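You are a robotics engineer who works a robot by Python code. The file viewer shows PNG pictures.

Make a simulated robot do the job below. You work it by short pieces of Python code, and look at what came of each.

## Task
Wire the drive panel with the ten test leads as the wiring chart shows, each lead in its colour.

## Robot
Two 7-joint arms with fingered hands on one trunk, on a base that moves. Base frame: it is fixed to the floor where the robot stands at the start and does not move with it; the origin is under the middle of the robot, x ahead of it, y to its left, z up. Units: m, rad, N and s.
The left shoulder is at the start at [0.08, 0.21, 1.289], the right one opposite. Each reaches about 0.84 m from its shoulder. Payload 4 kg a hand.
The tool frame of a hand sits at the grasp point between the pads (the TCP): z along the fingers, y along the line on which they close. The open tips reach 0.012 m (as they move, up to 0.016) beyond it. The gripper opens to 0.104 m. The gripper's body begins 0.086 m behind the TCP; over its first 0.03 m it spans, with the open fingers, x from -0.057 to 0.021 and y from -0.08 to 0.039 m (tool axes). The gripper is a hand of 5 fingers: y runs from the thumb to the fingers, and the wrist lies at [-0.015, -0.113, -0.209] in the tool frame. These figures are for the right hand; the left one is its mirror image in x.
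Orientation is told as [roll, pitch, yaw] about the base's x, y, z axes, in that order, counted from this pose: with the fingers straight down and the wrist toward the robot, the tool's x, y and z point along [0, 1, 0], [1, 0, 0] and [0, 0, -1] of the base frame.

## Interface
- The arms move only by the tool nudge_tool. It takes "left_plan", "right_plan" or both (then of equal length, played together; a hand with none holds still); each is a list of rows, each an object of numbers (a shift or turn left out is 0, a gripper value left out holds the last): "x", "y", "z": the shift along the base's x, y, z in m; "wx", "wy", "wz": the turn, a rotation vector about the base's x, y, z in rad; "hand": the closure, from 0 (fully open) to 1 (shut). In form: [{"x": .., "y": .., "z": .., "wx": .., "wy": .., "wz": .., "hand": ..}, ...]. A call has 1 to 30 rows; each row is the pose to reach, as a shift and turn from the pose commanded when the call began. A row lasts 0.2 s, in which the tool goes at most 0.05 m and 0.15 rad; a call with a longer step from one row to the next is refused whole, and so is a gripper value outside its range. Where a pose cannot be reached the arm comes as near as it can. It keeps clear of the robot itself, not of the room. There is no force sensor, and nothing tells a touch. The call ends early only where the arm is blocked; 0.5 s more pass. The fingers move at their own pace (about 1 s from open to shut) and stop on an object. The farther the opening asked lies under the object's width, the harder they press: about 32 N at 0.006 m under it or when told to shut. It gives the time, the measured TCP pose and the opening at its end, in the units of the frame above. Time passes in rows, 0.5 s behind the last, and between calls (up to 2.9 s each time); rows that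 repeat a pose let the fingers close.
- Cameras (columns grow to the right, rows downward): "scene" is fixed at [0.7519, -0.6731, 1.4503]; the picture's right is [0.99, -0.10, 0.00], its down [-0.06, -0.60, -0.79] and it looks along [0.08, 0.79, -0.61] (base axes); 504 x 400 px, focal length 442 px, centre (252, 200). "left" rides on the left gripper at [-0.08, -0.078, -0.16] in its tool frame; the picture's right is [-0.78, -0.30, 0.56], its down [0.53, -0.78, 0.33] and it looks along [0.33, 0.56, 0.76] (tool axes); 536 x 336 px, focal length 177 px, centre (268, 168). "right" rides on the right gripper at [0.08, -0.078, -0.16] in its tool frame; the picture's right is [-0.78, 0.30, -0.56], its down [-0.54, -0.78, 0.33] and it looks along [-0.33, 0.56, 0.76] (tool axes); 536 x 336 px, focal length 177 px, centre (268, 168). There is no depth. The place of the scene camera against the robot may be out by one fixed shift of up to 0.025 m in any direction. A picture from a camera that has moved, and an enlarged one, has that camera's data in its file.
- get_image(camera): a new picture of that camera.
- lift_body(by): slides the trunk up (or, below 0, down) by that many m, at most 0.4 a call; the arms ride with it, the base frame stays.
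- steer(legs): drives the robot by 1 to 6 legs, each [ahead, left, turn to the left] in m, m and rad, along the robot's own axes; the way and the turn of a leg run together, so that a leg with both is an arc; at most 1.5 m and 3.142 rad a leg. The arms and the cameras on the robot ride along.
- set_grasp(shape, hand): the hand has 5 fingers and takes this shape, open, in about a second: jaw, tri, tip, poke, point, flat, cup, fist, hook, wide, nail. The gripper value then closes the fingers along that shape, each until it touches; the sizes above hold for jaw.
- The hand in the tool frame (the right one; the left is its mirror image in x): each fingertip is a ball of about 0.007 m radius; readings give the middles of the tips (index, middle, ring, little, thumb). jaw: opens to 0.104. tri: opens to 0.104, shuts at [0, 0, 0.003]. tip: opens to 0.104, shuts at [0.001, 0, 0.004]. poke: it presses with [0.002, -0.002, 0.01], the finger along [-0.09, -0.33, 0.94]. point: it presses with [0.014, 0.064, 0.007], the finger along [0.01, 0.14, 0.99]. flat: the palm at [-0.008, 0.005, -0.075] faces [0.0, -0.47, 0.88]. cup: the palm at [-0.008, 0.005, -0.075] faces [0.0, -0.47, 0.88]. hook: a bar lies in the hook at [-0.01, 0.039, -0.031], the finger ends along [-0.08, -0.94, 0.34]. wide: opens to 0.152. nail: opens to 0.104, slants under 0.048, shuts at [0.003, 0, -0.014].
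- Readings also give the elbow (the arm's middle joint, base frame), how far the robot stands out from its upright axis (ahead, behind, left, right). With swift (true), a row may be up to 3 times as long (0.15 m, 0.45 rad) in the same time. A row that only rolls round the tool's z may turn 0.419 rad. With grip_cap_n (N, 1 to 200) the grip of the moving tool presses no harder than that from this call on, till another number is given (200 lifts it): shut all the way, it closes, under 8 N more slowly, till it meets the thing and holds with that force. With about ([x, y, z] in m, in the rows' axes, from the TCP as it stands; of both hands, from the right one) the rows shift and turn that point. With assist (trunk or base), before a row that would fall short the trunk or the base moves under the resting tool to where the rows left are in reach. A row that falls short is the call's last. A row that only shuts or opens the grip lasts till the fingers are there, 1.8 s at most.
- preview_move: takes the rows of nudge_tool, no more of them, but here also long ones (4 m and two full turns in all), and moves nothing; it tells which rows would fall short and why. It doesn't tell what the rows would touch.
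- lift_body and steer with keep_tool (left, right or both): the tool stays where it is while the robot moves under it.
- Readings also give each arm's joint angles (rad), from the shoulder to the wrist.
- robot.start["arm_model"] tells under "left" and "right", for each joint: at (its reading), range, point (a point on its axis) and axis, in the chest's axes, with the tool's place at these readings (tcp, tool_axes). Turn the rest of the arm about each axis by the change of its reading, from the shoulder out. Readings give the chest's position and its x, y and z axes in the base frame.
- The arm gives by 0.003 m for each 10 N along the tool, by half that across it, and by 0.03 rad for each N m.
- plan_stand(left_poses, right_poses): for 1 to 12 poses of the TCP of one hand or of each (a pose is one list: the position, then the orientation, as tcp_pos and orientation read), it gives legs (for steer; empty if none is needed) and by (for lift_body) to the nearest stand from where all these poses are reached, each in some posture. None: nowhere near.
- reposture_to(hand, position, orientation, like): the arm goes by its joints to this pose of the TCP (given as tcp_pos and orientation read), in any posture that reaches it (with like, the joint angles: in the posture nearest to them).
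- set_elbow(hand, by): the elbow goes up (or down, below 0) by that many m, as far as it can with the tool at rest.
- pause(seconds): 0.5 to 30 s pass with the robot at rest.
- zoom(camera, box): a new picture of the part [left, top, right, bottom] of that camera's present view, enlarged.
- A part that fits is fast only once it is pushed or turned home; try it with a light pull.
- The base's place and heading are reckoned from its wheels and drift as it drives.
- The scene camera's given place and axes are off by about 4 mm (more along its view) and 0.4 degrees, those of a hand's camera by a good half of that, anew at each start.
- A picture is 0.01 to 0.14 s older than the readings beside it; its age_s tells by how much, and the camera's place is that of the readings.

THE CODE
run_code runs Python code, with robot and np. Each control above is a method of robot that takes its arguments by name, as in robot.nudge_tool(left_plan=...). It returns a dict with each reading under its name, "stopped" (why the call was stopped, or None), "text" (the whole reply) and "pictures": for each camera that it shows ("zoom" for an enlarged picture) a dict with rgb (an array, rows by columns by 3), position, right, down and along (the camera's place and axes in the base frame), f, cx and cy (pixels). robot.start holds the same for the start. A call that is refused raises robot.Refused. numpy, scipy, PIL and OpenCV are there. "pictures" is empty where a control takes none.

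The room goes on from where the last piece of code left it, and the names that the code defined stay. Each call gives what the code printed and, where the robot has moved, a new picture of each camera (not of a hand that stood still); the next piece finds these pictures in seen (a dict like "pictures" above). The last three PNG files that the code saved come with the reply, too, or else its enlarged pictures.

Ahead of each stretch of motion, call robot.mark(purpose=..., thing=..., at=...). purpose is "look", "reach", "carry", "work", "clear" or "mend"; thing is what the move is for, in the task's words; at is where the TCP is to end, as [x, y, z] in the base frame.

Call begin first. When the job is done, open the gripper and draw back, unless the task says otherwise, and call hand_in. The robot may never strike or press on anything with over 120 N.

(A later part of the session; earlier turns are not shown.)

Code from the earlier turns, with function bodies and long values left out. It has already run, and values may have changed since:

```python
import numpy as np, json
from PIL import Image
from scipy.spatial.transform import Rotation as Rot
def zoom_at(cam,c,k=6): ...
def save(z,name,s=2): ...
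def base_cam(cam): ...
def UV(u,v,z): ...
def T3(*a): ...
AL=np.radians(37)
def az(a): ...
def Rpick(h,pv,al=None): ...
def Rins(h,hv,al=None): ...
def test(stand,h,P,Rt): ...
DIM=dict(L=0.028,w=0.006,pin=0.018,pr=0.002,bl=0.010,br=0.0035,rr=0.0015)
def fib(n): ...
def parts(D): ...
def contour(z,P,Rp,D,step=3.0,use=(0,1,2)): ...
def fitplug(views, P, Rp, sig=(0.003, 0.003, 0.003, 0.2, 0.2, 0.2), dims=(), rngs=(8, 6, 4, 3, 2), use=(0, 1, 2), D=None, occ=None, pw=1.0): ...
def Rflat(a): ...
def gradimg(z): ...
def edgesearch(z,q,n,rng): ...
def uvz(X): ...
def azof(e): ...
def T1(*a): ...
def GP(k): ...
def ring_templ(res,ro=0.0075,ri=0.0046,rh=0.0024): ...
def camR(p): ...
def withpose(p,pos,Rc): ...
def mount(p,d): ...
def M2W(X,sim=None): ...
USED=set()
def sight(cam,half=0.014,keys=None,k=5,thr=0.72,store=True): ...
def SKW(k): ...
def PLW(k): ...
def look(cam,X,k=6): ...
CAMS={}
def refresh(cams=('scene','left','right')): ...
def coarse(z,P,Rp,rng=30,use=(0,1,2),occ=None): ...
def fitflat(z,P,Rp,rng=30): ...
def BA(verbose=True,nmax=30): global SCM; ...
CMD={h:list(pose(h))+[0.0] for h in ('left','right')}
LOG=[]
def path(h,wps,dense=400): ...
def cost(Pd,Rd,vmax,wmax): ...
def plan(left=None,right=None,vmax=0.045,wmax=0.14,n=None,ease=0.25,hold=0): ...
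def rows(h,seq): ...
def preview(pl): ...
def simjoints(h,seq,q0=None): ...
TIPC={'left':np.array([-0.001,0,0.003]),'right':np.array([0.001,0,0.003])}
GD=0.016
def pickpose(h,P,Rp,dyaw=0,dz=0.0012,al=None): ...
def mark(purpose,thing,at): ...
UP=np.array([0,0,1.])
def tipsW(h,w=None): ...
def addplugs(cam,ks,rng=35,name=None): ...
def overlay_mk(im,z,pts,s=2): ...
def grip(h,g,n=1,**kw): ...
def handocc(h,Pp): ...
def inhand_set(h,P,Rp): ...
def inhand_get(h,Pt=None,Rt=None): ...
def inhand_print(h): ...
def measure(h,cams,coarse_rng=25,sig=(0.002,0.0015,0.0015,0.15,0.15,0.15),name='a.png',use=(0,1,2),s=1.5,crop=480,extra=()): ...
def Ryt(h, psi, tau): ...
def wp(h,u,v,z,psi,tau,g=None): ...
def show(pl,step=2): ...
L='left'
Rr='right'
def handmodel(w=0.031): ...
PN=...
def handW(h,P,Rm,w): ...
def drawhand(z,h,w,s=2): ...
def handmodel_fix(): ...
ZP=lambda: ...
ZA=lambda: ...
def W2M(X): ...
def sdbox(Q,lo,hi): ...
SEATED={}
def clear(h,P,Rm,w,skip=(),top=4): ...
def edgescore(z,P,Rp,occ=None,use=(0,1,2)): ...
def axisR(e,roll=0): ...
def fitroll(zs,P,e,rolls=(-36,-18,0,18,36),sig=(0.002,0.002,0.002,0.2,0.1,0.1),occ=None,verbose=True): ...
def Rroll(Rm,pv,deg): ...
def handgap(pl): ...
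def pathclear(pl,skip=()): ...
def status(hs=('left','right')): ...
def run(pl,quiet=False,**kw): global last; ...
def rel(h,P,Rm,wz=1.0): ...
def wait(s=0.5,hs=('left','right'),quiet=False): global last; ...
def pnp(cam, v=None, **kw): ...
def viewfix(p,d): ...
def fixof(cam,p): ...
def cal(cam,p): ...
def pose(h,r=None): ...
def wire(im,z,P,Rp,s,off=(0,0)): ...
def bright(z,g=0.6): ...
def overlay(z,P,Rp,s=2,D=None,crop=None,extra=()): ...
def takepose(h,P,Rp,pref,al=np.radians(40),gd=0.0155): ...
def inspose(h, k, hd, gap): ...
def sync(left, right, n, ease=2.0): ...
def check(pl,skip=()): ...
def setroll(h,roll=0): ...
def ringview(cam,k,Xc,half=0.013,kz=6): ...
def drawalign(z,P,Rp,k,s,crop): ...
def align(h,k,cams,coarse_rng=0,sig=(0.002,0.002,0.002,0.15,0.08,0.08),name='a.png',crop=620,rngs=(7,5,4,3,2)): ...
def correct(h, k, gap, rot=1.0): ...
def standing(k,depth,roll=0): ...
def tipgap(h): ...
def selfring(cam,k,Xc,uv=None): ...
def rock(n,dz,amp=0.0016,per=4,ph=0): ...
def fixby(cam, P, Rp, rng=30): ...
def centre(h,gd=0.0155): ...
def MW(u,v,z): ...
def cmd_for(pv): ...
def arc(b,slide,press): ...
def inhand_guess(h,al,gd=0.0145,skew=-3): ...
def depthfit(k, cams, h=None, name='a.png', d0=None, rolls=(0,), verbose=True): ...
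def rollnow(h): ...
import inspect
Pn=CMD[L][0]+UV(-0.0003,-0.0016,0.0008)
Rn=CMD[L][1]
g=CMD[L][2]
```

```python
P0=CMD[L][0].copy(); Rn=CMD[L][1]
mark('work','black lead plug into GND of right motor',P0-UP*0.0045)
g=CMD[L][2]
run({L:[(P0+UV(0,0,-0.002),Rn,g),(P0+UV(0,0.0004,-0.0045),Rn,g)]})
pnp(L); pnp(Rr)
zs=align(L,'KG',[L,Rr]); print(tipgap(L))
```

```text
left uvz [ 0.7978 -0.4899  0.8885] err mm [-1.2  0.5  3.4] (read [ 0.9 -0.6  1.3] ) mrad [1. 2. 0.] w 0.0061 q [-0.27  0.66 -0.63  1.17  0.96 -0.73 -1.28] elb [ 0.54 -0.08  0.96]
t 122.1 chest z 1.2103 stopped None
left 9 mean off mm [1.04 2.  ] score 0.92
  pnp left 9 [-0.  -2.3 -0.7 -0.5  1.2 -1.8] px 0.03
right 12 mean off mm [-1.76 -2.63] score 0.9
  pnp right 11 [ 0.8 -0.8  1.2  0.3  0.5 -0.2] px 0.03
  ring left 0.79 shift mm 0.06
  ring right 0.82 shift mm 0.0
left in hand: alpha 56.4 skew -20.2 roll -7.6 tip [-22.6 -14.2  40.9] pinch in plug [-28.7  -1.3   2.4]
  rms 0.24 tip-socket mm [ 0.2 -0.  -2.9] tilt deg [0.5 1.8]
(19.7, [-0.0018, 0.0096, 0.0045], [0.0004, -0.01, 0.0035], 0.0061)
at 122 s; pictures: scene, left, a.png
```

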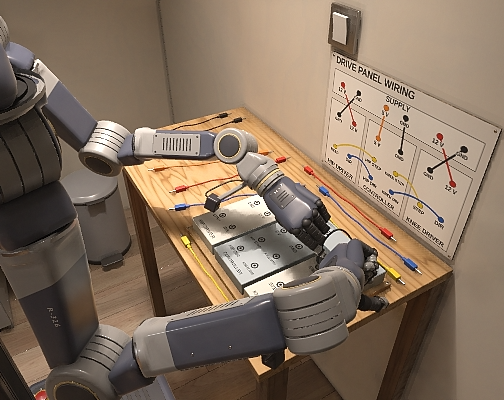

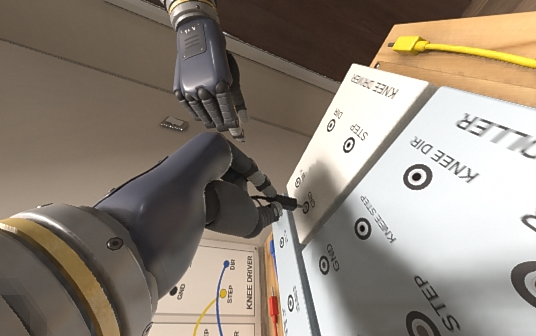

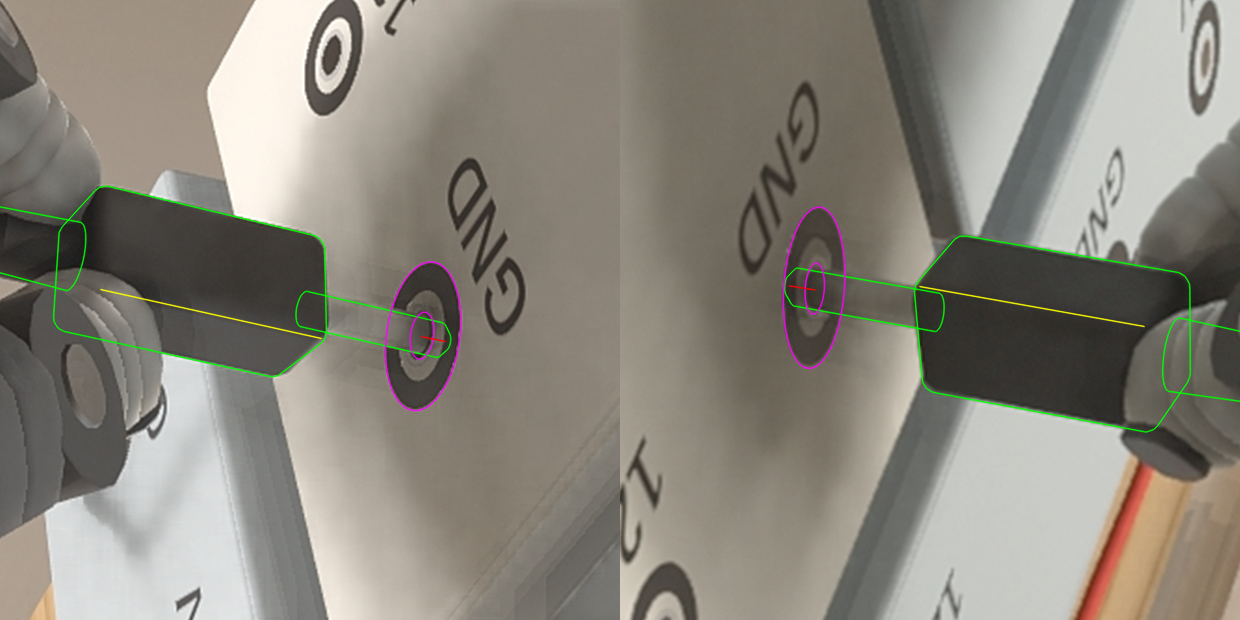

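```python
P0=CMD[L][0].copy(); Rn=CMD[L][1]
off=UV(0.0003,0.0012,0)
mark('work','black lead plug into GND of right motor',P0-UP*0.016)
g=CMD[L][2]
run({L:[(P0+off+d,Rn,g) for d in rock(7,0.016,amp=0.0012)]})
pnp(L); pnp(Rr)
dep,P,Rp=depthfit('KG',[L,Rr],L,rolls=(rollnow(L),)); inhand_print(L); print(tipgap(L))
```

```text
left uvz [ 0.7969 -0.4883  0.8768] err mm [-2.4  0.9  7.7] (read [-1.2  0.8  6.6] ) mrad [-4. -7. -1.] w 0.0079 q [-0.26  0.65 -0.63  1.15  0.99 -0.7  -1.33] elb [ 0.54 -0.08  0.96]
t 123.9 chest z 1.2082 stopped None
left 8 mean off mm [-1.24  2.63] score 0.93
  pnp left 8 [ 0.9 -2.4  0.3 -1.1 -0.2  0.6] px 0.05
right 10 mean off mm [-1.63 -2.76] score 0.9
  pnp right 8 [ 0.8 -0.7  1.2  0.4  0.6 -0.1] px 0.01
  depth mm 11.8 lateral [-0.  -0.4] tilt [0. 1.] face az 72 score 0.24
left in hand: alpha 55.6 skew -19.8 roll -5.7 tip [-21.9 -12.6  39.6] pinch in plug [-28.1   1.3  -3.7]
(19.9, [-0.0011, 0.0107, 0.0038], [-0.0008, -0.0091, 0.0015], 0.0079)
at 124 s; pictures: scene, left, a.png
```

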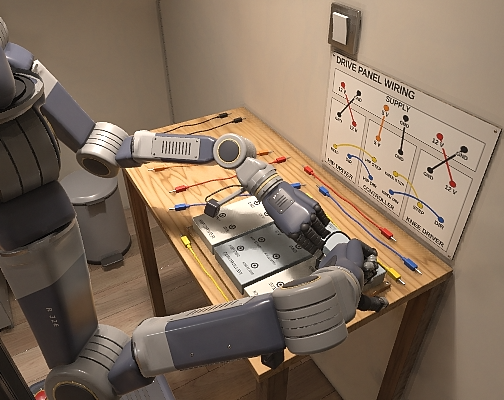

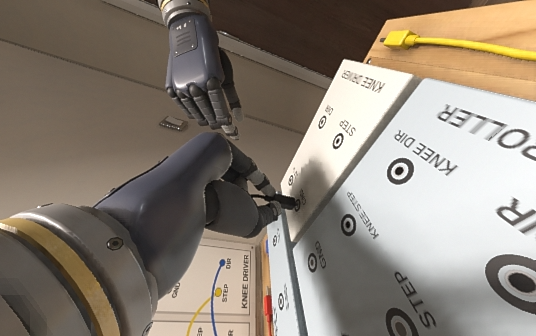

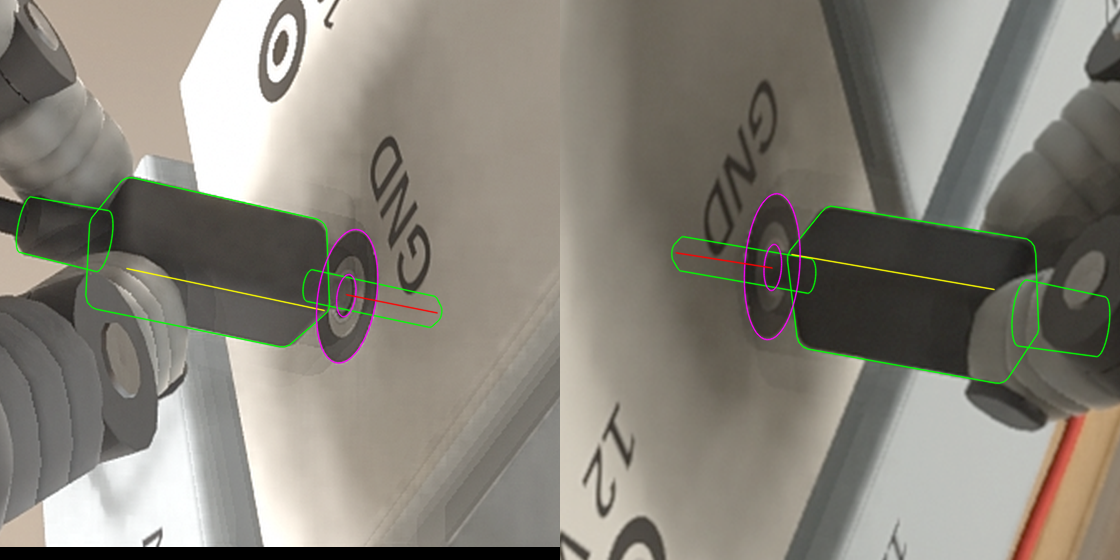

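```python
P0=CMD[L][0].copy(); Rn=CMD[L][1]
mark('work','black lead plug into GND of right motor',P0-UP*0.0065)
g=CMD[L][2]
run({L:[(P0+UV(0,0.0004,0)+d,Rn,g) for d in rock(5,0.0065,amp=0.0013)]})
pnp(L); pnp(Rr)
dep,P,Rp=depthfit('KG',[L,Rr],L,rolls=(rollnow(L),)); inhand_print(L); print(tipgap(L))
```

```text
left uvz [ 0.7981 -0.4877  0.8721] err mm [-1.2  1.1  9.5] (read [-0.9 -1.1  9.1] ) mrad [-8. -7. -1.] w 0.0073 q [-0.27  0.64 -0.63  1.13  1.   -0.69 -1.35] elb [ 0.53 -0.08  0.96]
t 125.1 chest z 1.2082 stopped None
left 8 mean off mm [-1.25  3.38] score 0.93
  pnp left 7 [ 0.2 -3.1  0.5  2.2 -0.2 -0.3] px 0.03
right 10 mean off mm [-2.85 -1.39] score 0.89
  pnp right 8 [ 1.3 -3.1  1.6  0.1 -0.1 -2. ] px 0.03
  depth mm 15.5 lateral [ 0.  -0.4] tilt [-0.3  0.8] face az 71 score 0.24
left in hand: alpha 55.4 skew -19.5 roll -6.2 tip [-21.9 -12.2  39. ] pinch in plug [-27.5   1.4  -3.6]
(19.9, [-0.0011, 0.0107, 0.0038], [-0.0008, -0.0091, 0.0015], 0.0073)
at 125 s; pictures: scene, left, a.png
```

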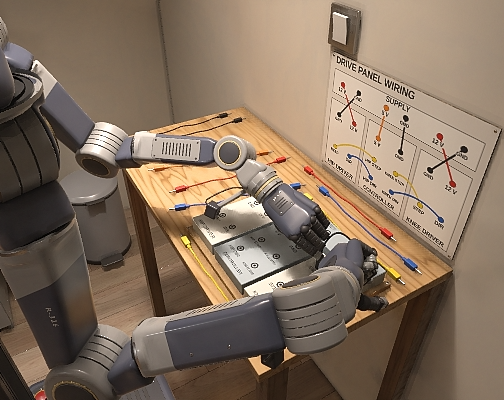

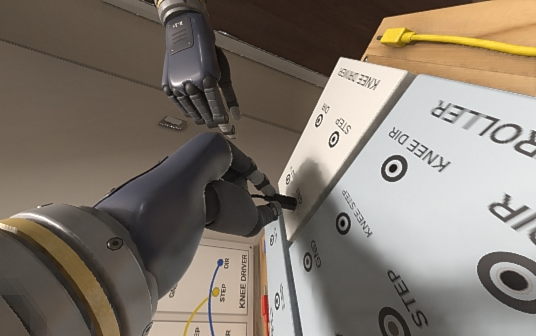

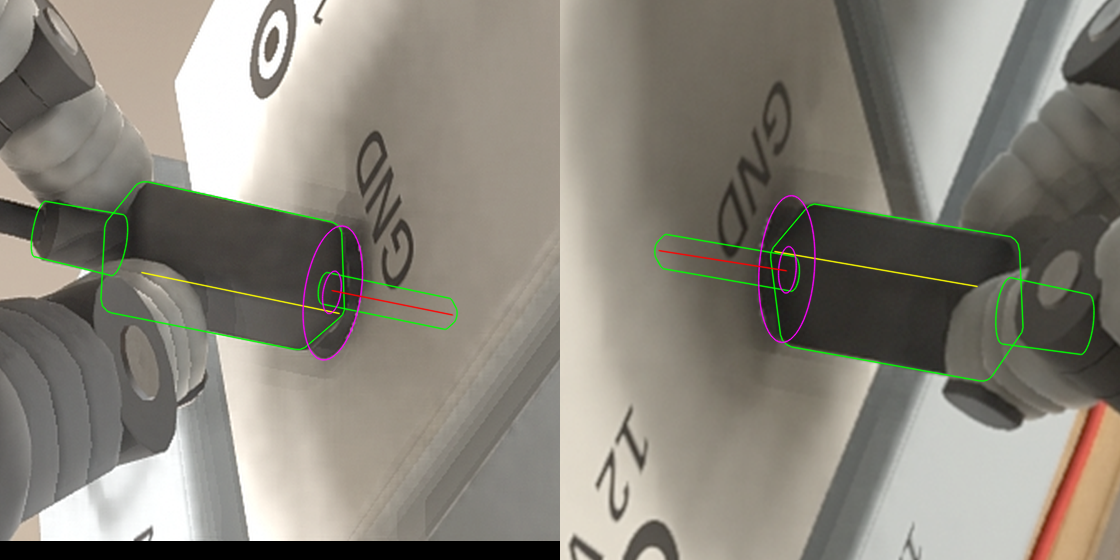

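```python
P0=CMD[L][0].copy(); Rn=CMD[L][1]
mark('work','black lead plug into GND of right motor',P0-UP*0.002)
g=CMD[L][2]
run({L:[(P0+UV(0,0.0003,0)+d,Rn,g) for d in rock(4,0.002,amp=0.0013)]})
pnp(L); pnp(Rr)
dep,P,Rp=depthfit('KG',[L,Rr],L,rolls=(rollnow(L),)); inhand_print(L); print(tipgap(L))
```

```text
left uvz [ 0.7985 -0.488   0.8721] err mm [-0.8  0.5 11.5] (read [-0.9 -1.  10.6] ) mrad [ -6. -10.  -1.] w 0.0075 q [-0.27  0.64 -0.63  1.13  1.   -0.69 -1.36] elb [ 0.54 -0.08  0.96]
t 126.2 chest z 1.2082 stopped None
left 9 mean off mm [0.58 2.56] score 0.91
  pnp left 8 [-0.5 -2.5  0.  -0.9  0.3 -0.3] px 0.02
right 10 mean off mm [-2.89 -1.46] score 0.89
  pnp right 8 [ 1.4 -2.9  1.6  0.1 -0.2 -2. ] px 0.02
  depth mm 16.1 lateral [-0.  -0.2] tilt [-0.3  0.1] face az 71 score 0.46
left in hand: alpha 55.3 skew -19.0 roll -6.5 tip [-22.  -11.8  39.1] pinch in plug [-27.8   0.8  -2.5]
(21.5, [-0.0006, 0.0123, 0.0043], [0.0006, -0.0091, 0.0022], 0.0075)
at 126 s; pictures: scene, a.png
```

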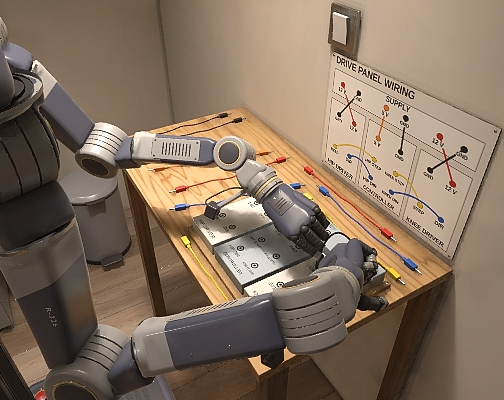

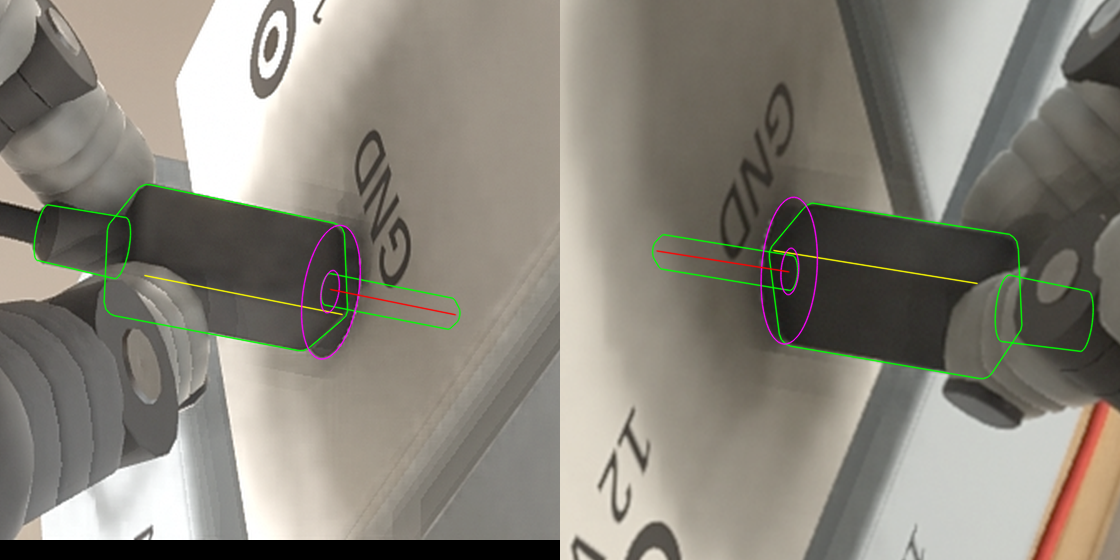

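```python
P0=CMD[L][0].copy(); Rn=CMD[L][1]
mark('work','light pull on black plug in GND of right motor',P0+UP*0.0135)
g=CMD[L][2]
run({L:[(P0+UP*0.008,Rn,g),(P0+UP*0.0135,Rn,g)]},grip_cap_n=4)
pnp(L); pnp(Rr)
dep,P,Rp=depthfit('KG',[L,Rr],L,rolls=(rollnow(L),)); inhand_print(L); print(tipgap(L))
save(CAMS['scene'],'b.png',1)
z=look('scene',SKW('KG'),3); save(z,'b.png',2)
save(cal(Rr,robot.get_image(camera='right')['pictures']['right']),'c.png',2)
```

```text
left uvz [ 0.7987 -0.4881  0.8754] err mm [-0.6  0.4  1.3] (read [-0.4 -0.3  0. ] ) mrad [ 2.  3. -4.] w 0.0052 q [-0.26  0.65 -0.63  1.14  0.98 -0.71 -1.32] elb [ 0.54 -0.08  0.96]
t 127.1 chest z 1.2086 stopped None
left 9 mean off mm [1.9  1.78] score 0.91
  pnp left 8 [-0.5 -2.2 -0.9 -0.6  0.9  0.5] px 0.04
right 10 mean off mm [-0.91  1.2 ] score 0.9
  pnp right 8 [ 0.1 -3.   0.6 -0.   0.2 -2.4] px 0.02
  depth mm 16.0 lateral [ 0.1 -0. ] tilt [-0.8 -0.5] face az 71 score 0.44
left in hand: alpha 55.7 skew -17.6 roll -7.0 tip [-23.1 -11.8  41.2] pinch in plug [-29.1   1.3  -2.6]
(20.1, [-0.0009, 0.0105, 0.0041], [-0.0001, -0.0096, 0.0032], 0.0052)
at 127 s; pictures: scene, a.png, b.png, c.png
```

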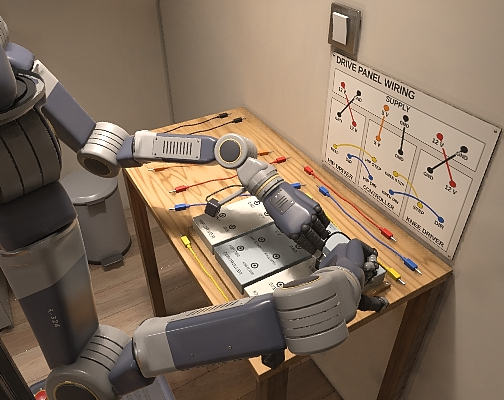

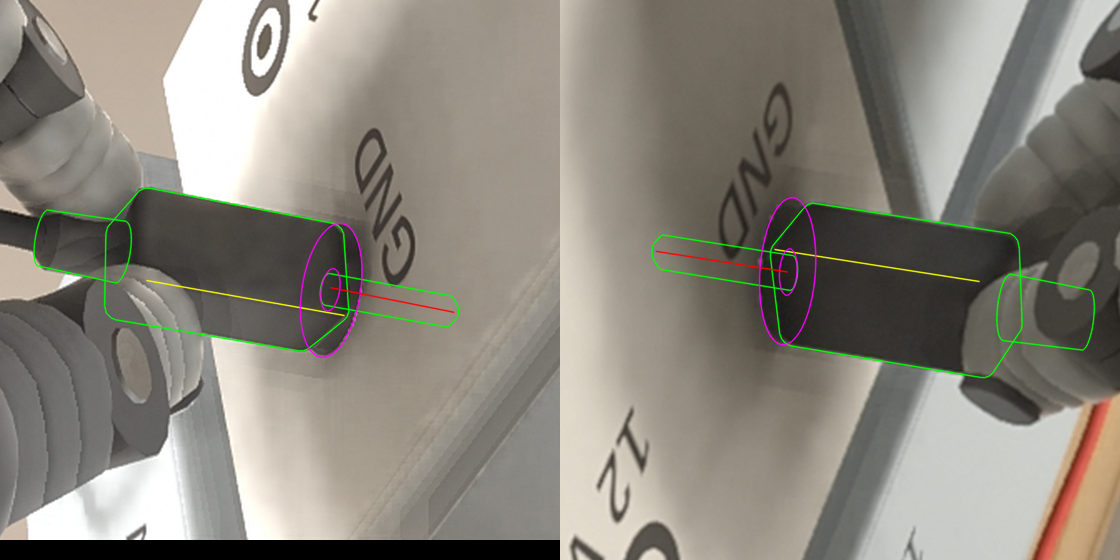

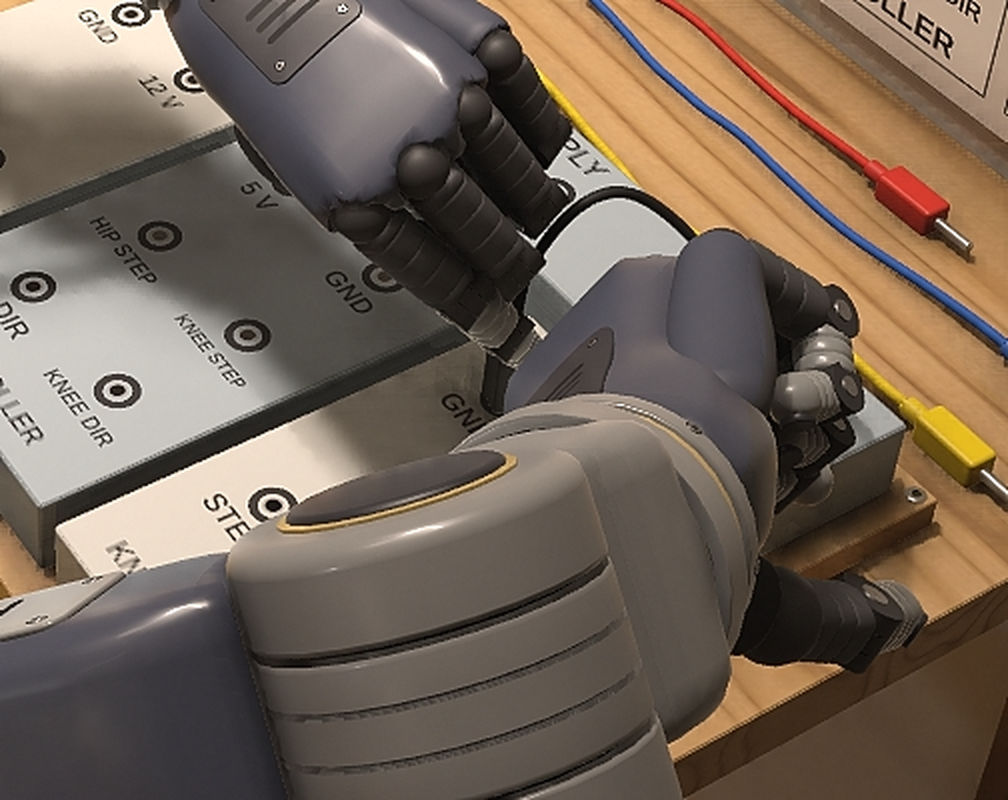

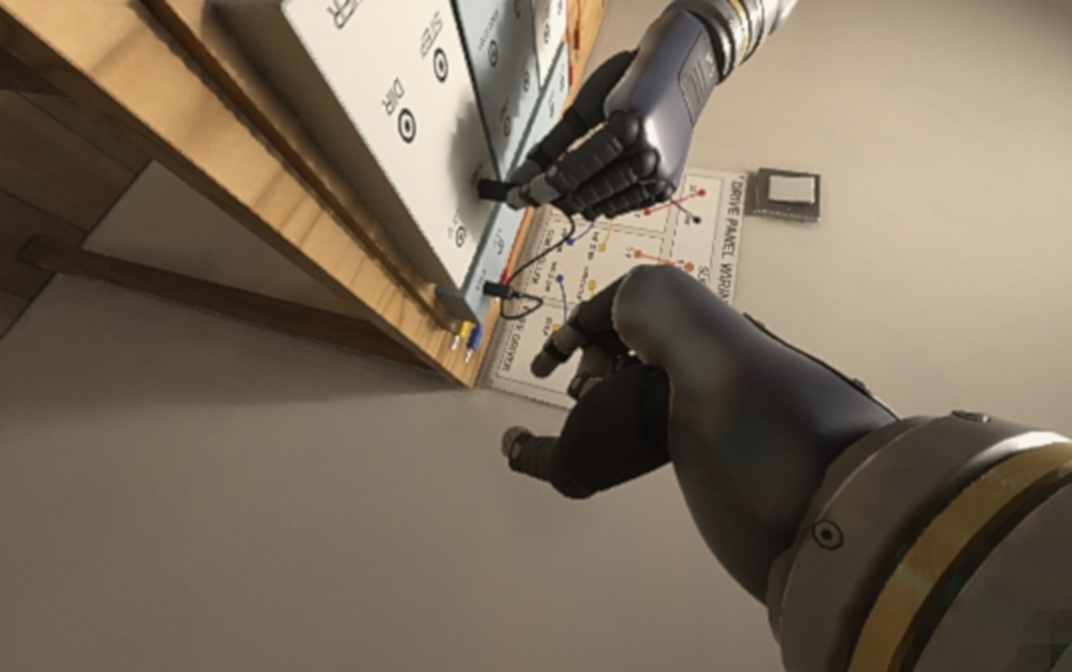

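```python
SEATED.add('KG'); USED.add('KG')
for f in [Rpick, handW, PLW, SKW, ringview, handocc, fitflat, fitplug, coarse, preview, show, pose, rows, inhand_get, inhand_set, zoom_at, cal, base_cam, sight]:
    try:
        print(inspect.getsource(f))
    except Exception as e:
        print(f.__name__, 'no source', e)
print(AL,GD,TIPC)
for i,(c,r) in enumerate(LOG):
    if i>len(LOG)-45:
        o=[]
        for h in (L,Rr):
            f=np.array(r[h+'_fingertips']); o.append((round(np.linalg.norm(f[0]-f[4])*1000,1),round(c[h][2],2),np.round(uvz(c[h][0]),3).tolist()))
        print(i,r['t'],o)
print('left heading',azof(CMD[L][1][:,2]),azof(CMD[L][1][:,1]),uvz(CMD[L][1][:,2]))
```

```text
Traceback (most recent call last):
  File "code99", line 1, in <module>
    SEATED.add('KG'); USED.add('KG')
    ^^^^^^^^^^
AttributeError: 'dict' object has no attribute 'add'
at 127 s; pictures: none, as the robot has not moved
```

```python
print(SEATED,USED)
if isinstance(SEATED,dict): SEATED['KG']=SEATED['SGc']
else: SEATED.add('KG')
if isinstance(USED,dict): USED['KG']=USED['SGc']
else: USED.add('KG')
print(AL,GD,TIPC)
print('left heading',azof(CMD[L][1][:,2]),azof(CMD[L][1][:,1]),uvz(CMD[L][1][:,2]))
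```

```text
{'SGc': 'black'} {'SGc'}
0.6457718232379019 0.016 {'left': array([-0.001,  0.   ,  0.003]), 'right': array([0.001, 0.   , 0.003])}
left heading -37.37336944347326 -102.13519894105497 [ 0.4888 -0.3734 -0.7884]
at 127 s; pictures: none, as the robot has not moved
```

```python
for i,(c,r) in enumerate(LOG):
    if i>len(LOG)-50:
        o=[]
        for h in (L,Rr):
            f=np.array(r[h+'_fingertips']); o.append((round(float(np.linalg.norm(f[0]-f[4])*1000),1),round(float(c[h][2]),2),np.round(uvz(c[h][0]),3).tolist(),int(azof(c[h][1][:,1]))))
        print(i,r['t'],o)
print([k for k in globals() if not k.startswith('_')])
```

```text
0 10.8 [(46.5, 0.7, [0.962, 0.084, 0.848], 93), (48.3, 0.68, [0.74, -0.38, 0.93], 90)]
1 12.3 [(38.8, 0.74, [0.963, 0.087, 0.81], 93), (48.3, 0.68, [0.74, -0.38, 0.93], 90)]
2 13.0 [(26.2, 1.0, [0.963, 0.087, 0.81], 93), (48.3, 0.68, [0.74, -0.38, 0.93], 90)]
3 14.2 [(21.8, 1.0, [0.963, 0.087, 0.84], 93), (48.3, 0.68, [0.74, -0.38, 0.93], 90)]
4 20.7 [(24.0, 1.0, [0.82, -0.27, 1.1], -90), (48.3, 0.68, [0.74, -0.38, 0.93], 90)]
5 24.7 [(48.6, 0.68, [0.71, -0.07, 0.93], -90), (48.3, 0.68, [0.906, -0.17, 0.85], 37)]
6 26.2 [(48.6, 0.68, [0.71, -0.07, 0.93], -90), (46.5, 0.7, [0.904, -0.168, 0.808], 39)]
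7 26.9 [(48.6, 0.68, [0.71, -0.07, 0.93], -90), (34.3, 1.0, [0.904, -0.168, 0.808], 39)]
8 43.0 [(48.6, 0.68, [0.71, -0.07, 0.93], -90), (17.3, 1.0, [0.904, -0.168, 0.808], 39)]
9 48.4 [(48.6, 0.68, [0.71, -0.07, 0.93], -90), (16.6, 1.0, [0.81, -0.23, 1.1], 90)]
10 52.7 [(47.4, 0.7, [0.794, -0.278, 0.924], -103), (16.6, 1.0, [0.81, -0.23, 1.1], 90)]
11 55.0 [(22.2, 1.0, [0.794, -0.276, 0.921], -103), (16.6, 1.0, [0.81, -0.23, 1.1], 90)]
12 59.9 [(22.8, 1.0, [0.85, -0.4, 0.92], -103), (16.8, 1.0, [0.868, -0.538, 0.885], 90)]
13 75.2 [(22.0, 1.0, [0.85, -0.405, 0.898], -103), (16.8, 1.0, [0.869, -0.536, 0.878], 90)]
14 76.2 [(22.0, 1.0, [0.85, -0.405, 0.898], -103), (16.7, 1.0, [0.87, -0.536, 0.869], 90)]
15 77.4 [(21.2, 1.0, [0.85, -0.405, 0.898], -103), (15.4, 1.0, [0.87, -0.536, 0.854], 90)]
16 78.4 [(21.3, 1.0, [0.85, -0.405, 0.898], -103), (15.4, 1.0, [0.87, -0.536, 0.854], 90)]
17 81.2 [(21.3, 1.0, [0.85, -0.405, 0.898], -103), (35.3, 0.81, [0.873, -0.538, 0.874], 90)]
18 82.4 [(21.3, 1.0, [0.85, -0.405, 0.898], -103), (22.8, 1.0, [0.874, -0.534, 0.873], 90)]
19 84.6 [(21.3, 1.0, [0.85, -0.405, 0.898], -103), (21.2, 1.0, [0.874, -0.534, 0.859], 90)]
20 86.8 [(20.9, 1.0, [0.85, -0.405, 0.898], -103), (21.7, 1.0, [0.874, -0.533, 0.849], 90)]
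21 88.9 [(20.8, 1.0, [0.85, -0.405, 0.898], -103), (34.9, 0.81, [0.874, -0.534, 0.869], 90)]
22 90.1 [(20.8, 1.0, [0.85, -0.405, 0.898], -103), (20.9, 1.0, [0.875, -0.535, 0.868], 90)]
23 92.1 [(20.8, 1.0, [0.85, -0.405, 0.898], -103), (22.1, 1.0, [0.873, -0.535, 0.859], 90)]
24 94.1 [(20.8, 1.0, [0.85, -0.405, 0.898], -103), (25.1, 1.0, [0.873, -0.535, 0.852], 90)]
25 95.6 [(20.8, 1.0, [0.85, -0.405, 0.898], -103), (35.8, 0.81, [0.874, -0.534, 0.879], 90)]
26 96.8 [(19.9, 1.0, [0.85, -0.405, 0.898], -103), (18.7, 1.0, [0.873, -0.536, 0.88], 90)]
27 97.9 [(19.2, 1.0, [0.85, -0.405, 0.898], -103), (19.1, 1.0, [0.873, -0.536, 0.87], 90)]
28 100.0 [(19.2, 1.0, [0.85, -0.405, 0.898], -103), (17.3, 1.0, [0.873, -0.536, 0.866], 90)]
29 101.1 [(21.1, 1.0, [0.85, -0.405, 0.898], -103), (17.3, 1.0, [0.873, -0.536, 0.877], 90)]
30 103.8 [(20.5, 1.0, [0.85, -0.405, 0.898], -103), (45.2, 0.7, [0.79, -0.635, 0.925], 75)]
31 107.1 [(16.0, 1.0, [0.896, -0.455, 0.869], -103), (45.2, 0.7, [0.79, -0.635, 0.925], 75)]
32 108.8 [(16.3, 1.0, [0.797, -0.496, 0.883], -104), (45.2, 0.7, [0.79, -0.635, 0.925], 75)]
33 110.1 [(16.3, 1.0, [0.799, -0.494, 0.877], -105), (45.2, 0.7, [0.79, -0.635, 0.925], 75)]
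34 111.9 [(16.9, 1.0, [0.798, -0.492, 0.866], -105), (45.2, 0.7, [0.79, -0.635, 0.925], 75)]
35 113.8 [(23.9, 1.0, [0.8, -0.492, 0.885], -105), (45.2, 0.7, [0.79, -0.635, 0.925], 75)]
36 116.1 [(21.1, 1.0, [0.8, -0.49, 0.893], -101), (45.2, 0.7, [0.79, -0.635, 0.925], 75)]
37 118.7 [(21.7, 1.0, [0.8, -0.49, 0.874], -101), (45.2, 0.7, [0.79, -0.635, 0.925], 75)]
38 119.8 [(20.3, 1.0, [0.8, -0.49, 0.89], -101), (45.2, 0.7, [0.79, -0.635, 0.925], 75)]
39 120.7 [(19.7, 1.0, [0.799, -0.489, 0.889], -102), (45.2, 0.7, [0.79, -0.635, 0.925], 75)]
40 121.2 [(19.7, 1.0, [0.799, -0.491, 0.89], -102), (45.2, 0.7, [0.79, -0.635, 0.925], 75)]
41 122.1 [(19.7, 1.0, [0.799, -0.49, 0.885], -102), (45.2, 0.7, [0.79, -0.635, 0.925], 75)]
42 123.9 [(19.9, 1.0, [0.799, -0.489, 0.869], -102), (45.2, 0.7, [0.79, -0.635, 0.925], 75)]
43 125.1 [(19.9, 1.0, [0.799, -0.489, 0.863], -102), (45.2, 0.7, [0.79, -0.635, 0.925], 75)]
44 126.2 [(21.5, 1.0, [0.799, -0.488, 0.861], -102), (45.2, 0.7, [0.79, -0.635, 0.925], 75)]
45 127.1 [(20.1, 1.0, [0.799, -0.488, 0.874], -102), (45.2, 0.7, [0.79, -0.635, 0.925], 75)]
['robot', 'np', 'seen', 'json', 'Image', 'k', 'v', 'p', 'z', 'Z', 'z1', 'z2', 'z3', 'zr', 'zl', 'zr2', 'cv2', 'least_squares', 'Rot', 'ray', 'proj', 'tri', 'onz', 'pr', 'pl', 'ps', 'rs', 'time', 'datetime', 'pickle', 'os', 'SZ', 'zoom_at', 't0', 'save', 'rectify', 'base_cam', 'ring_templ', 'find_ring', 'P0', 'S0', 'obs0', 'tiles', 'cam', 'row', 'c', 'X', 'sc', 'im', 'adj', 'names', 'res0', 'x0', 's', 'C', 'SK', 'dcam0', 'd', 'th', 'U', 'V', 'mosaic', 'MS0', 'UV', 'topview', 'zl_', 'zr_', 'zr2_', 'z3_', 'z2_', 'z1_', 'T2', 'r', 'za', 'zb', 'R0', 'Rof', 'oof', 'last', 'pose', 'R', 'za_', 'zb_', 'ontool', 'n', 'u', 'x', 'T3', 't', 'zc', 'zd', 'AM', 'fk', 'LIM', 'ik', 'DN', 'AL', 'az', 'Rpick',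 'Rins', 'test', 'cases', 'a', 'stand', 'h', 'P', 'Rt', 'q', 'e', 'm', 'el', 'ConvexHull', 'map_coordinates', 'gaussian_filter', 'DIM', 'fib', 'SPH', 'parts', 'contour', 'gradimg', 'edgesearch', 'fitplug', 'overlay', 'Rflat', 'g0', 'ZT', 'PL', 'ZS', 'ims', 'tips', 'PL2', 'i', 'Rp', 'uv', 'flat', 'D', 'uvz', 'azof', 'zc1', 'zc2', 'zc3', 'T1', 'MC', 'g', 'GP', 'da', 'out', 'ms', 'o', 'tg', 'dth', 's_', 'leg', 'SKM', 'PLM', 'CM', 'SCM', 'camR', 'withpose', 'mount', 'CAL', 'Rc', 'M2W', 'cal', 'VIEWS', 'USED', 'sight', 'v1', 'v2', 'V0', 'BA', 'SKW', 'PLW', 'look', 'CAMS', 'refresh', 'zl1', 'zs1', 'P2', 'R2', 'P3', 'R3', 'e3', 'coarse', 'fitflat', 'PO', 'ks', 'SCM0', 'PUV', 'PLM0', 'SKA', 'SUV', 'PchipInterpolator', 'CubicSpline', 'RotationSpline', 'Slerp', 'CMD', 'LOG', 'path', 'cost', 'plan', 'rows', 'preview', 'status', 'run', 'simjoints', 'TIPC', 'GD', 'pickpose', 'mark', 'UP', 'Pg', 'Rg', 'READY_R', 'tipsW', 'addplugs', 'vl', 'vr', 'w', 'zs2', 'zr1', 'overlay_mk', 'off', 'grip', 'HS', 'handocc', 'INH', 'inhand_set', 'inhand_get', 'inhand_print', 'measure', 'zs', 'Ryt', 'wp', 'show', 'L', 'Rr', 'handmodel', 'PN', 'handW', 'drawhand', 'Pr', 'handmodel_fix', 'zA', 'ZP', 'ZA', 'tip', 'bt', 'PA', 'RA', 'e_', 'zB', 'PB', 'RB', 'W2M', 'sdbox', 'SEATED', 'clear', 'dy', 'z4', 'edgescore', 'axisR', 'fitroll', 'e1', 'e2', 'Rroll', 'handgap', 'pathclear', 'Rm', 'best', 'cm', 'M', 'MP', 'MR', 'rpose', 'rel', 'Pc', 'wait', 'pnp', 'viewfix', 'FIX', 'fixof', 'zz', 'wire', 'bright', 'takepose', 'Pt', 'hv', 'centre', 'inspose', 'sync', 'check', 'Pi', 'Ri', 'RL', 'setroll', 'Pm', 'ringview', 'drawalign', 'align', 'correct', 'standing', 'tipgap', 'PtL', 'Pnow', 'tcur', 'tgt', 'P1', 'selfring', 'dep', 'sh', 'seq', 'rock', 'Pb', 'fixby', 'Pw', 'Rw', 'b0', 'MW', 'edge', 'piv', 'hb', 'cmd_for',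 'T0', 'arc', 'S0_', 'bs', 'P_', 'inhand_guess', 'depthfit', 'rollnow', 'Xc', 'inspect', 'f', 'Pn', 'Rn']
at 127 s; pictures: none, as the robot has not moved
```

```python
SEATED['KG']='black'
print(PN)
GB=0.030
def seatpose(h,k,hd,al=None,gd=GB,up=0.0):
    Rn=Rins(h,az(hd),al); return SKW(k)+UP*(gd+up)-Rn@TIPC[h],Rn
for k in ['S12c','K12']:
    for h in (L,Rr):
        for hd in (-80,-60,-40,-20,0,20,40):
            P,Rm=seatpose(h,k,hd)
            pl=plan(**{h:[(P+UP*0.05,Rm),(P,Rm)]}); J=simjoints(h,pl[h])
            print(k,h,hd,clear(h,P,Rm,0.005,top=2),clear(h,P,Rm,0.022,top=1),'margin',J[-1,-1].round(2),'err',J[-1,-2].round(4))
```

```text
['thumb tip', 'thumb prox', 'thenar', 'index tip', 'index mid', 'index prox', 'mid prox', 'mid mid', 'mid tip', 'ring prox', 'ring mid', 'ring tip', 'little prox', 'little mid', 'little tip', 'palm little', 'palm index', 'palm mid', 'flange', 'wrist', 'camera']
S12c left -80 [(21.7, 'blocks', 'thumb tip'), (22.6, 'blocks', 'index tip')] [(21.7, 'blocks', 'thumb tip')] margin 0.0 err 0.3078
S12c left -60 [(21.7, 'blocks', 'thumb tip'), (22.2, 'KG', 'index mid')] [(19.8, 'KG', 'index mid')] margin 0.0 err 0.1439
S12c left -40 [(17.9, 'KG', 'index prox'), (18.8, 'KG', 'index mid')] [(16.8, 'KG', 'index prox')] margin 0.62 err 0.0
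S12c left -20 [(17.0, 'SGc', 'index tip'), (18.0, 'SGc', 'index mid')] [(12.5, 'SGc', 'index tip')] margin 0.88 err 0.0
S12c left 0 [(10.0, 'SGc', 'index mid'), (10.0, 'SGc', 'index tip')] [(5.5, 'SGc', 'index mid')] margin 0.92 err 0.0
S12c left 20 [(3.9, 'SGc', 'index mid'), (4.3, 'SGc', 'index tip')] [(-1.3, 'SGc', 'index mid')] margin 0.75 err 0.0
S12c left 40 [(1.4, 'SGc', 'index mid'), (6.4, 'SGc', 'index tip')] [(0.3, 'SGc', 'index mid')] margin 0.27 err 0.0
S12c right -80 [(21.7, 'blocks', 'thumb tip'), (22.6, 'blocks', 'index tip')] [(21.7, 'blocks', 'thumb tip')] margin 0.74 err 0.0
S12c right -60 [(21.7, 'KG', 'thenar'), (21.7, 'blocks', 'thumb tip')] [(19.6, 'KG', 'thumb prox')] margin 0.94 err 0.0
S12c right -40 [(15.0, 'KG', 'thenar'), (17.5, 'KG', 'thumb prox')] [(14.4, 'KG', 'thenar')] margin 0.86 err 0.0
S12c right -20 [(18.0, 'SGc', 'thumb tip'), (20.5, 'KG', 'thenar')] [(11.6, 'SGc', 'thumb tip')] margin 0.91 err 0.0
S12c right 0 [(11.8, 'SGc', 'thumb prox'), (12.8, 'SGc', 'thumb tip')] [(7.9, 'SGc', 'thumb tip')] margin 0.83 err 0.0
S12c right 20 [(3.4, 'SGc', 'thumb prox'), (4.4, 'SGc', 'thumb tip')] [(-0.6, 'SGc', 'thumb prox')] margin 0.52 err 0.0
S12c right 40 [(1.7, 'SGc', 'thumb prox'), (3.1, 'SGc', 'thumb tip')] [(0.4, 'SGc', 'thumb prox')] margin 0.2 err 0.0
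K12 left -80 [(17.7, 'KG', 'thumb prox'), (20.4, 'KG', 'thumb tip')] [(20.8, 'KG', 'thumb prox')] margin 0.0 err 0.2066
K12 left -60 [(6.9, 'KG', 'thumb prox'), (10.3, 'KG', 'thumb tip')] [(8.7, 'KG', 'thumb prox')] margin 0.41 err 0.0
K12 left -40 [(1.7, 'KG', 'thumb prox'), (3.1, 'KG', 'thumb tip')] [(0.6, 'KG', 'thumb prox')] margin 0.87 err 0.0
K12 left -20 [(3.2, 'KG', 'thumb prox'), (4.2, 'KG', 'thumb tip')] [(-0.8, 'KG', 'thumb prox')] margin 1.03 err 0.0
K12 left 0 [(11.4, 'KG', 'thumb prox'), (12.4, 'KG', 'thumb tip')] [(7.6, 'KG', 'thumb tip')] margin 1.0 err 0.0
K12 left 20 [(17.8, 'KG', 'thumb tip'), (21.7, 'KG', 'thumb prox')] [(11.4, 'KG', 'thumb tip')] margin 0.78 err 0.0
K12 left 40 [(20.7, 'KG', 'thumb tip'), (21.7, 'blocks', 'thumb tip')] [(16.0, 'KG', 'thumb tip')] margin 0.23 err 0.0
K12 right -80 [(19.0, 'KG', 'index mid'), (19.1, 'KG', 'index prox')] [(20.9, 'KG', 'index prox')] margin 0.8 err 0.0
K12 right -60 [(7.4, 'KG', 'index mid'), (9.5, 'KG', 'index prox')] [(9.3, 'KG', 'index mid')] margin 0.67 err 0.0
K12 right -40 [(1.5, 'KG', 'index mid'), (6.6, 'KG', 'index tip')] [(0.5, 'KG', 'index mid')] margin 0.64 err 0.0
K12 right -20 [(3.6, 'KG', 'index mid'), (4.2, 'KG', 'index tip')] [(-1.3, 'KG', 'index mid')] margin 0.73 err 0.0
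K12 right 0 [(9.7, 'KG', 'index mid'), (9.7, 'KG', 'index tip')] [(5.1, 'KG', 'index mid')] margin 0.58 err 0.0
K12 right 20 [(16.8, 'KG', 'index tip'), (17.7, 'KG', 'index mid')] [(12.2, 'KG', 'index tip')] margin 0.41 err 0.0
K12 right 40 [(21.5, 'KG', 'index tip'), (21.7, 'blocks', 'thumb tip')] [(16.7, 'KG', 'index tip')] margin 0.23 err 0.0
at 127 s; pictures: none, as the robot has not moved
```

```python
def pickb(h,P,Rp,dyaw=0,dz=0.0012,al=None,gd=GB):
    pv=az(azof(Rp[:,0])+dyaw); Rm=Rpick(h,pv,al); c=P-Rp[:,0]*gd+[0,0,dz]
    return c-Rm@TIPC[h],Rm
P,Rp=PLW('r2l'); print(uvz(P),azof(Rp[:,0]))
z=look('scene',P,6); P2,Rp2,e,sc=fitflat(z,P,Rp,20); print(uvz(P2),azof(Rp2[:,0]),e,sc)
Image.fromarray(overlay(z,P2,Rp2,s=2)).save('a.png')
for dy in (0,-5,-10,-15,-20):
    Pg,Rg=pickb(Rr,P,Rp,dy)
    pl=plan(right=[(UV(0.85,-0.45,1.02),Ryt(Rr,35,0)),(Pg+UP*0.05,Rg),(Pg,Rg)]); J=simjoints(Rr,pl[Rr])
    print(dy,clear(Rr,Pg,Rg,0.022,top=3),J[-1].round(2))
```

```text
[ 1.0077 -0.1643  0.8057] 90.9561899170352
[ 1.0077 -0.1644  0.8057] 91.02789868347479 0.3839234850404089 9.40075157231209
0 [(-3.4, 'wall', 'index mid'), (-3.4, 'wall', 'index prox'), (-0.6, 'wall', 'mid mid')] [-0.2   1.07 -0.46  0.19  1.1  -0.5   0.01  0.    0.15]
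-5 [(-1.4, 'wall', 'index mid'), (-1.4, 'wall', 'index prox'), (2.0, 'wall', 'mid mid')] [-0.17  1.01 -0.58  0.33  0.93 -0.46  0.34  0.    0.29]
-10 [(0.8, 'wall', 'index mid'), (0.8, 'wall', 'index prox'), (3.6, 'wall', 'index tip')] [-0.16  0.97 -0.65  0.42  0.72 -0.45  0.67  0.    0.38]
-15 [(3.3, 'wall', 'index mid'), (3.3, 'wall', 'index prox'), (4.8, 'wall', 'index tip')] [-0.17  0.94 -0.66  0.48  0.48 -0.46  0.96  0.    0.44]
-20 [(6.0, 'wall', 'index mid'), (6.0, 'wall', 'index prox'), (6.3, 'wall', 'index tip')] [-0.19  0.91 -0.62  0.52  0.25 -0.5   1.2   0.    0.48]
at 127 s; pictures: a.png
```

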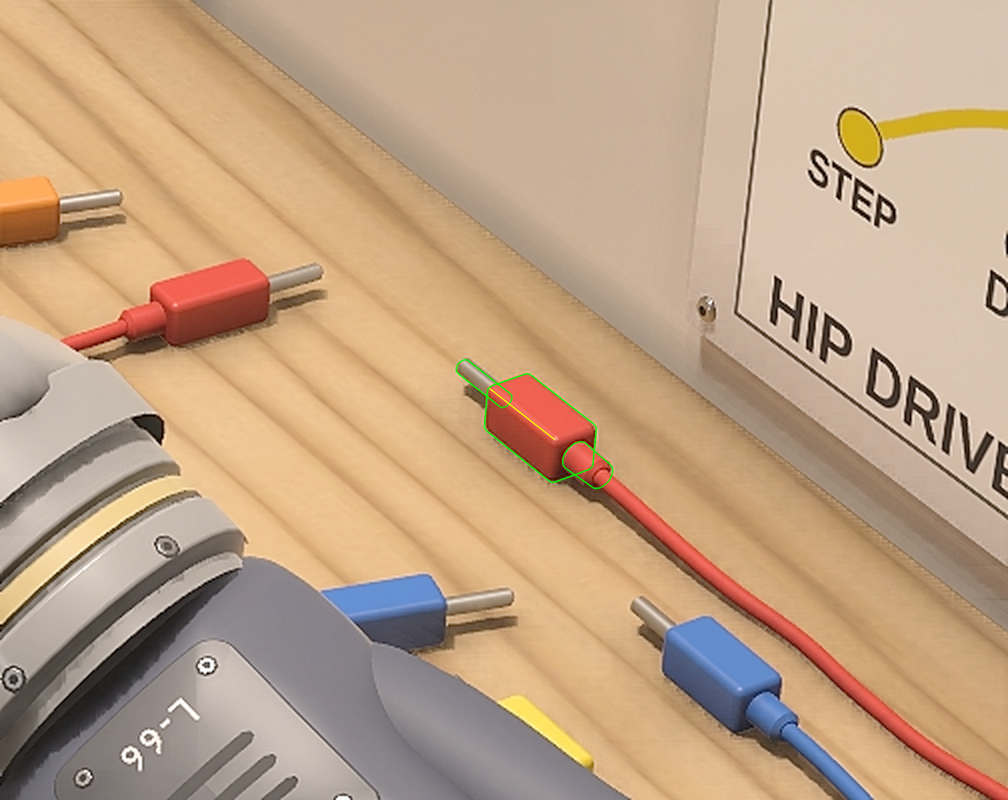

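```python
def pickb(h,P,Rp,dyaw=0,dz=0.0012,al=None,gd=GB,tilt=0):
    pv=az(azof(Rp[:,0])+dyaw); Rm=Rot.from_rotvec(pv*np.radians(tilt)).as_matrix()@Rpick(h,pv,al); c=P-Rp[:,0]*gd+[0,0,dz]
    return c-Rm@TIPC[h],Rm
P,Rp=PLW('r2l')
for t in (-4,4):
    Pg,Rg=pickb(Rr,P,Rp,-10,tilt=t); print(t,uvz(Rg[:,2]),clear(Rr,Pg,Rg,0.022,top=3))
Pg,Rg=pickb(Rr,P,Rp,-10,tilt=-4)
P0=CMD[L][0]; R0_=CMD[L][1]
left=[(P0+UV(-0.03,0.008,0.03),R0_,0.76),(UV(0.74,-0.40,0.96),Ryt(L,-102,53),0.76),(UV(0.73,-0.25,0.97),Ryt(L,-102,53),0.76),(UV(0.73,-0.12,0.95),Ryt(L,-102,53),0.76),(UV(0.73,-0.10,0.945),Ryt(L,-102,53),0.76)]
right=[(UV(0.79,-0.635,0.945),CMD[Rr][1],0.72),(UV(0.81,-0.61,1.0),Ryt(Rr,62,42),0.74),(UV(0.89,-0.46,1.01),Ryt(Rr,30,10),0.76),(UV(0.975,-0.25,0.91),Ryt(Rr,-5,-30),0.78),(Pg+UV(-0.004,0,0.03),Rg,0.78)]
pl=sync(left,right,22); check(pl,skip=('KG',))
```

```text
-4 [ 0.1496  0.5856 -0.7967] [(3.2, 'wall', 'index mid'), (3.2, 'wall', 'index prox'), (4.5, 'wall', 'index tip')]
4 [ 0.0396  0.6031 -0.7967] [(-1.4, 'wall', 'index mid'), (-1.4, 'wall', 'index prox'), (2.9, 'wall', 'index tip')]
left min margin 0.37 max err 0.0 max dq 0.2
right min margin 0.49 max err 0.0 max dq 0.22
hand gap 0.069
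left tightest ((22.4, 'blocks', 'thumb tip'), 0)
right tightest ((7.0, 'wall', 'index mid'), 21)
tcp dist [0.155 0.176 0.215 0.242 0.256 0.265 0.269 0.27  0.272 0.282 0.306]
left max step 0.034 0.129
right max step 0.041 0.129
['every row is in reach']
at 127 s; pictures: scene
```

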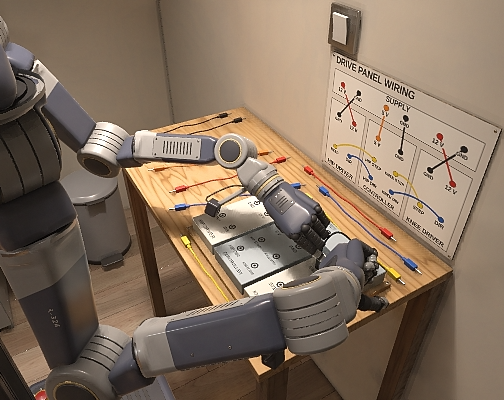

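```python
P0=CMD[L][0].copy(); R0_=CMD[L][1]
Pe=P0+UV(-0.04,0.015,0.04)
mark('clear','black lead',Pe)
seq=[(P0,R0_,0.80),(P0,R0_,0.78),(P0+UV(-0.006,0.001,0.005),R0_,0.76),(P0+UV(-0.022,0.006,0.02),R0_,0.76),(Pe,R0_,0.76)]
run({L:seq})
z=look('scene',SKW('KG')+UP*0.03,3); save(z,'b.png',2)
z=look(Rr,SKW('KG')+UV(0.03,0,0.04),2.5); save(z,'c.png',2)
```

```text
left uvz [ 0.7589 -0.4747  0.9176] err mm [-0.4 -1.2  3.5] (read [-0.5 -1.4  2.3] ) mrad [ 0.  3. -2.] w 0.0265 q [-0.22  0.57 -0.64  1.42  0.8  -0.84 -1.12] elb [ 0.52 -0.07  0.95]
t 129.3 chest z 1.2087 stopped None
at 129 s; pictures: scene, left, b.png, c.png
```

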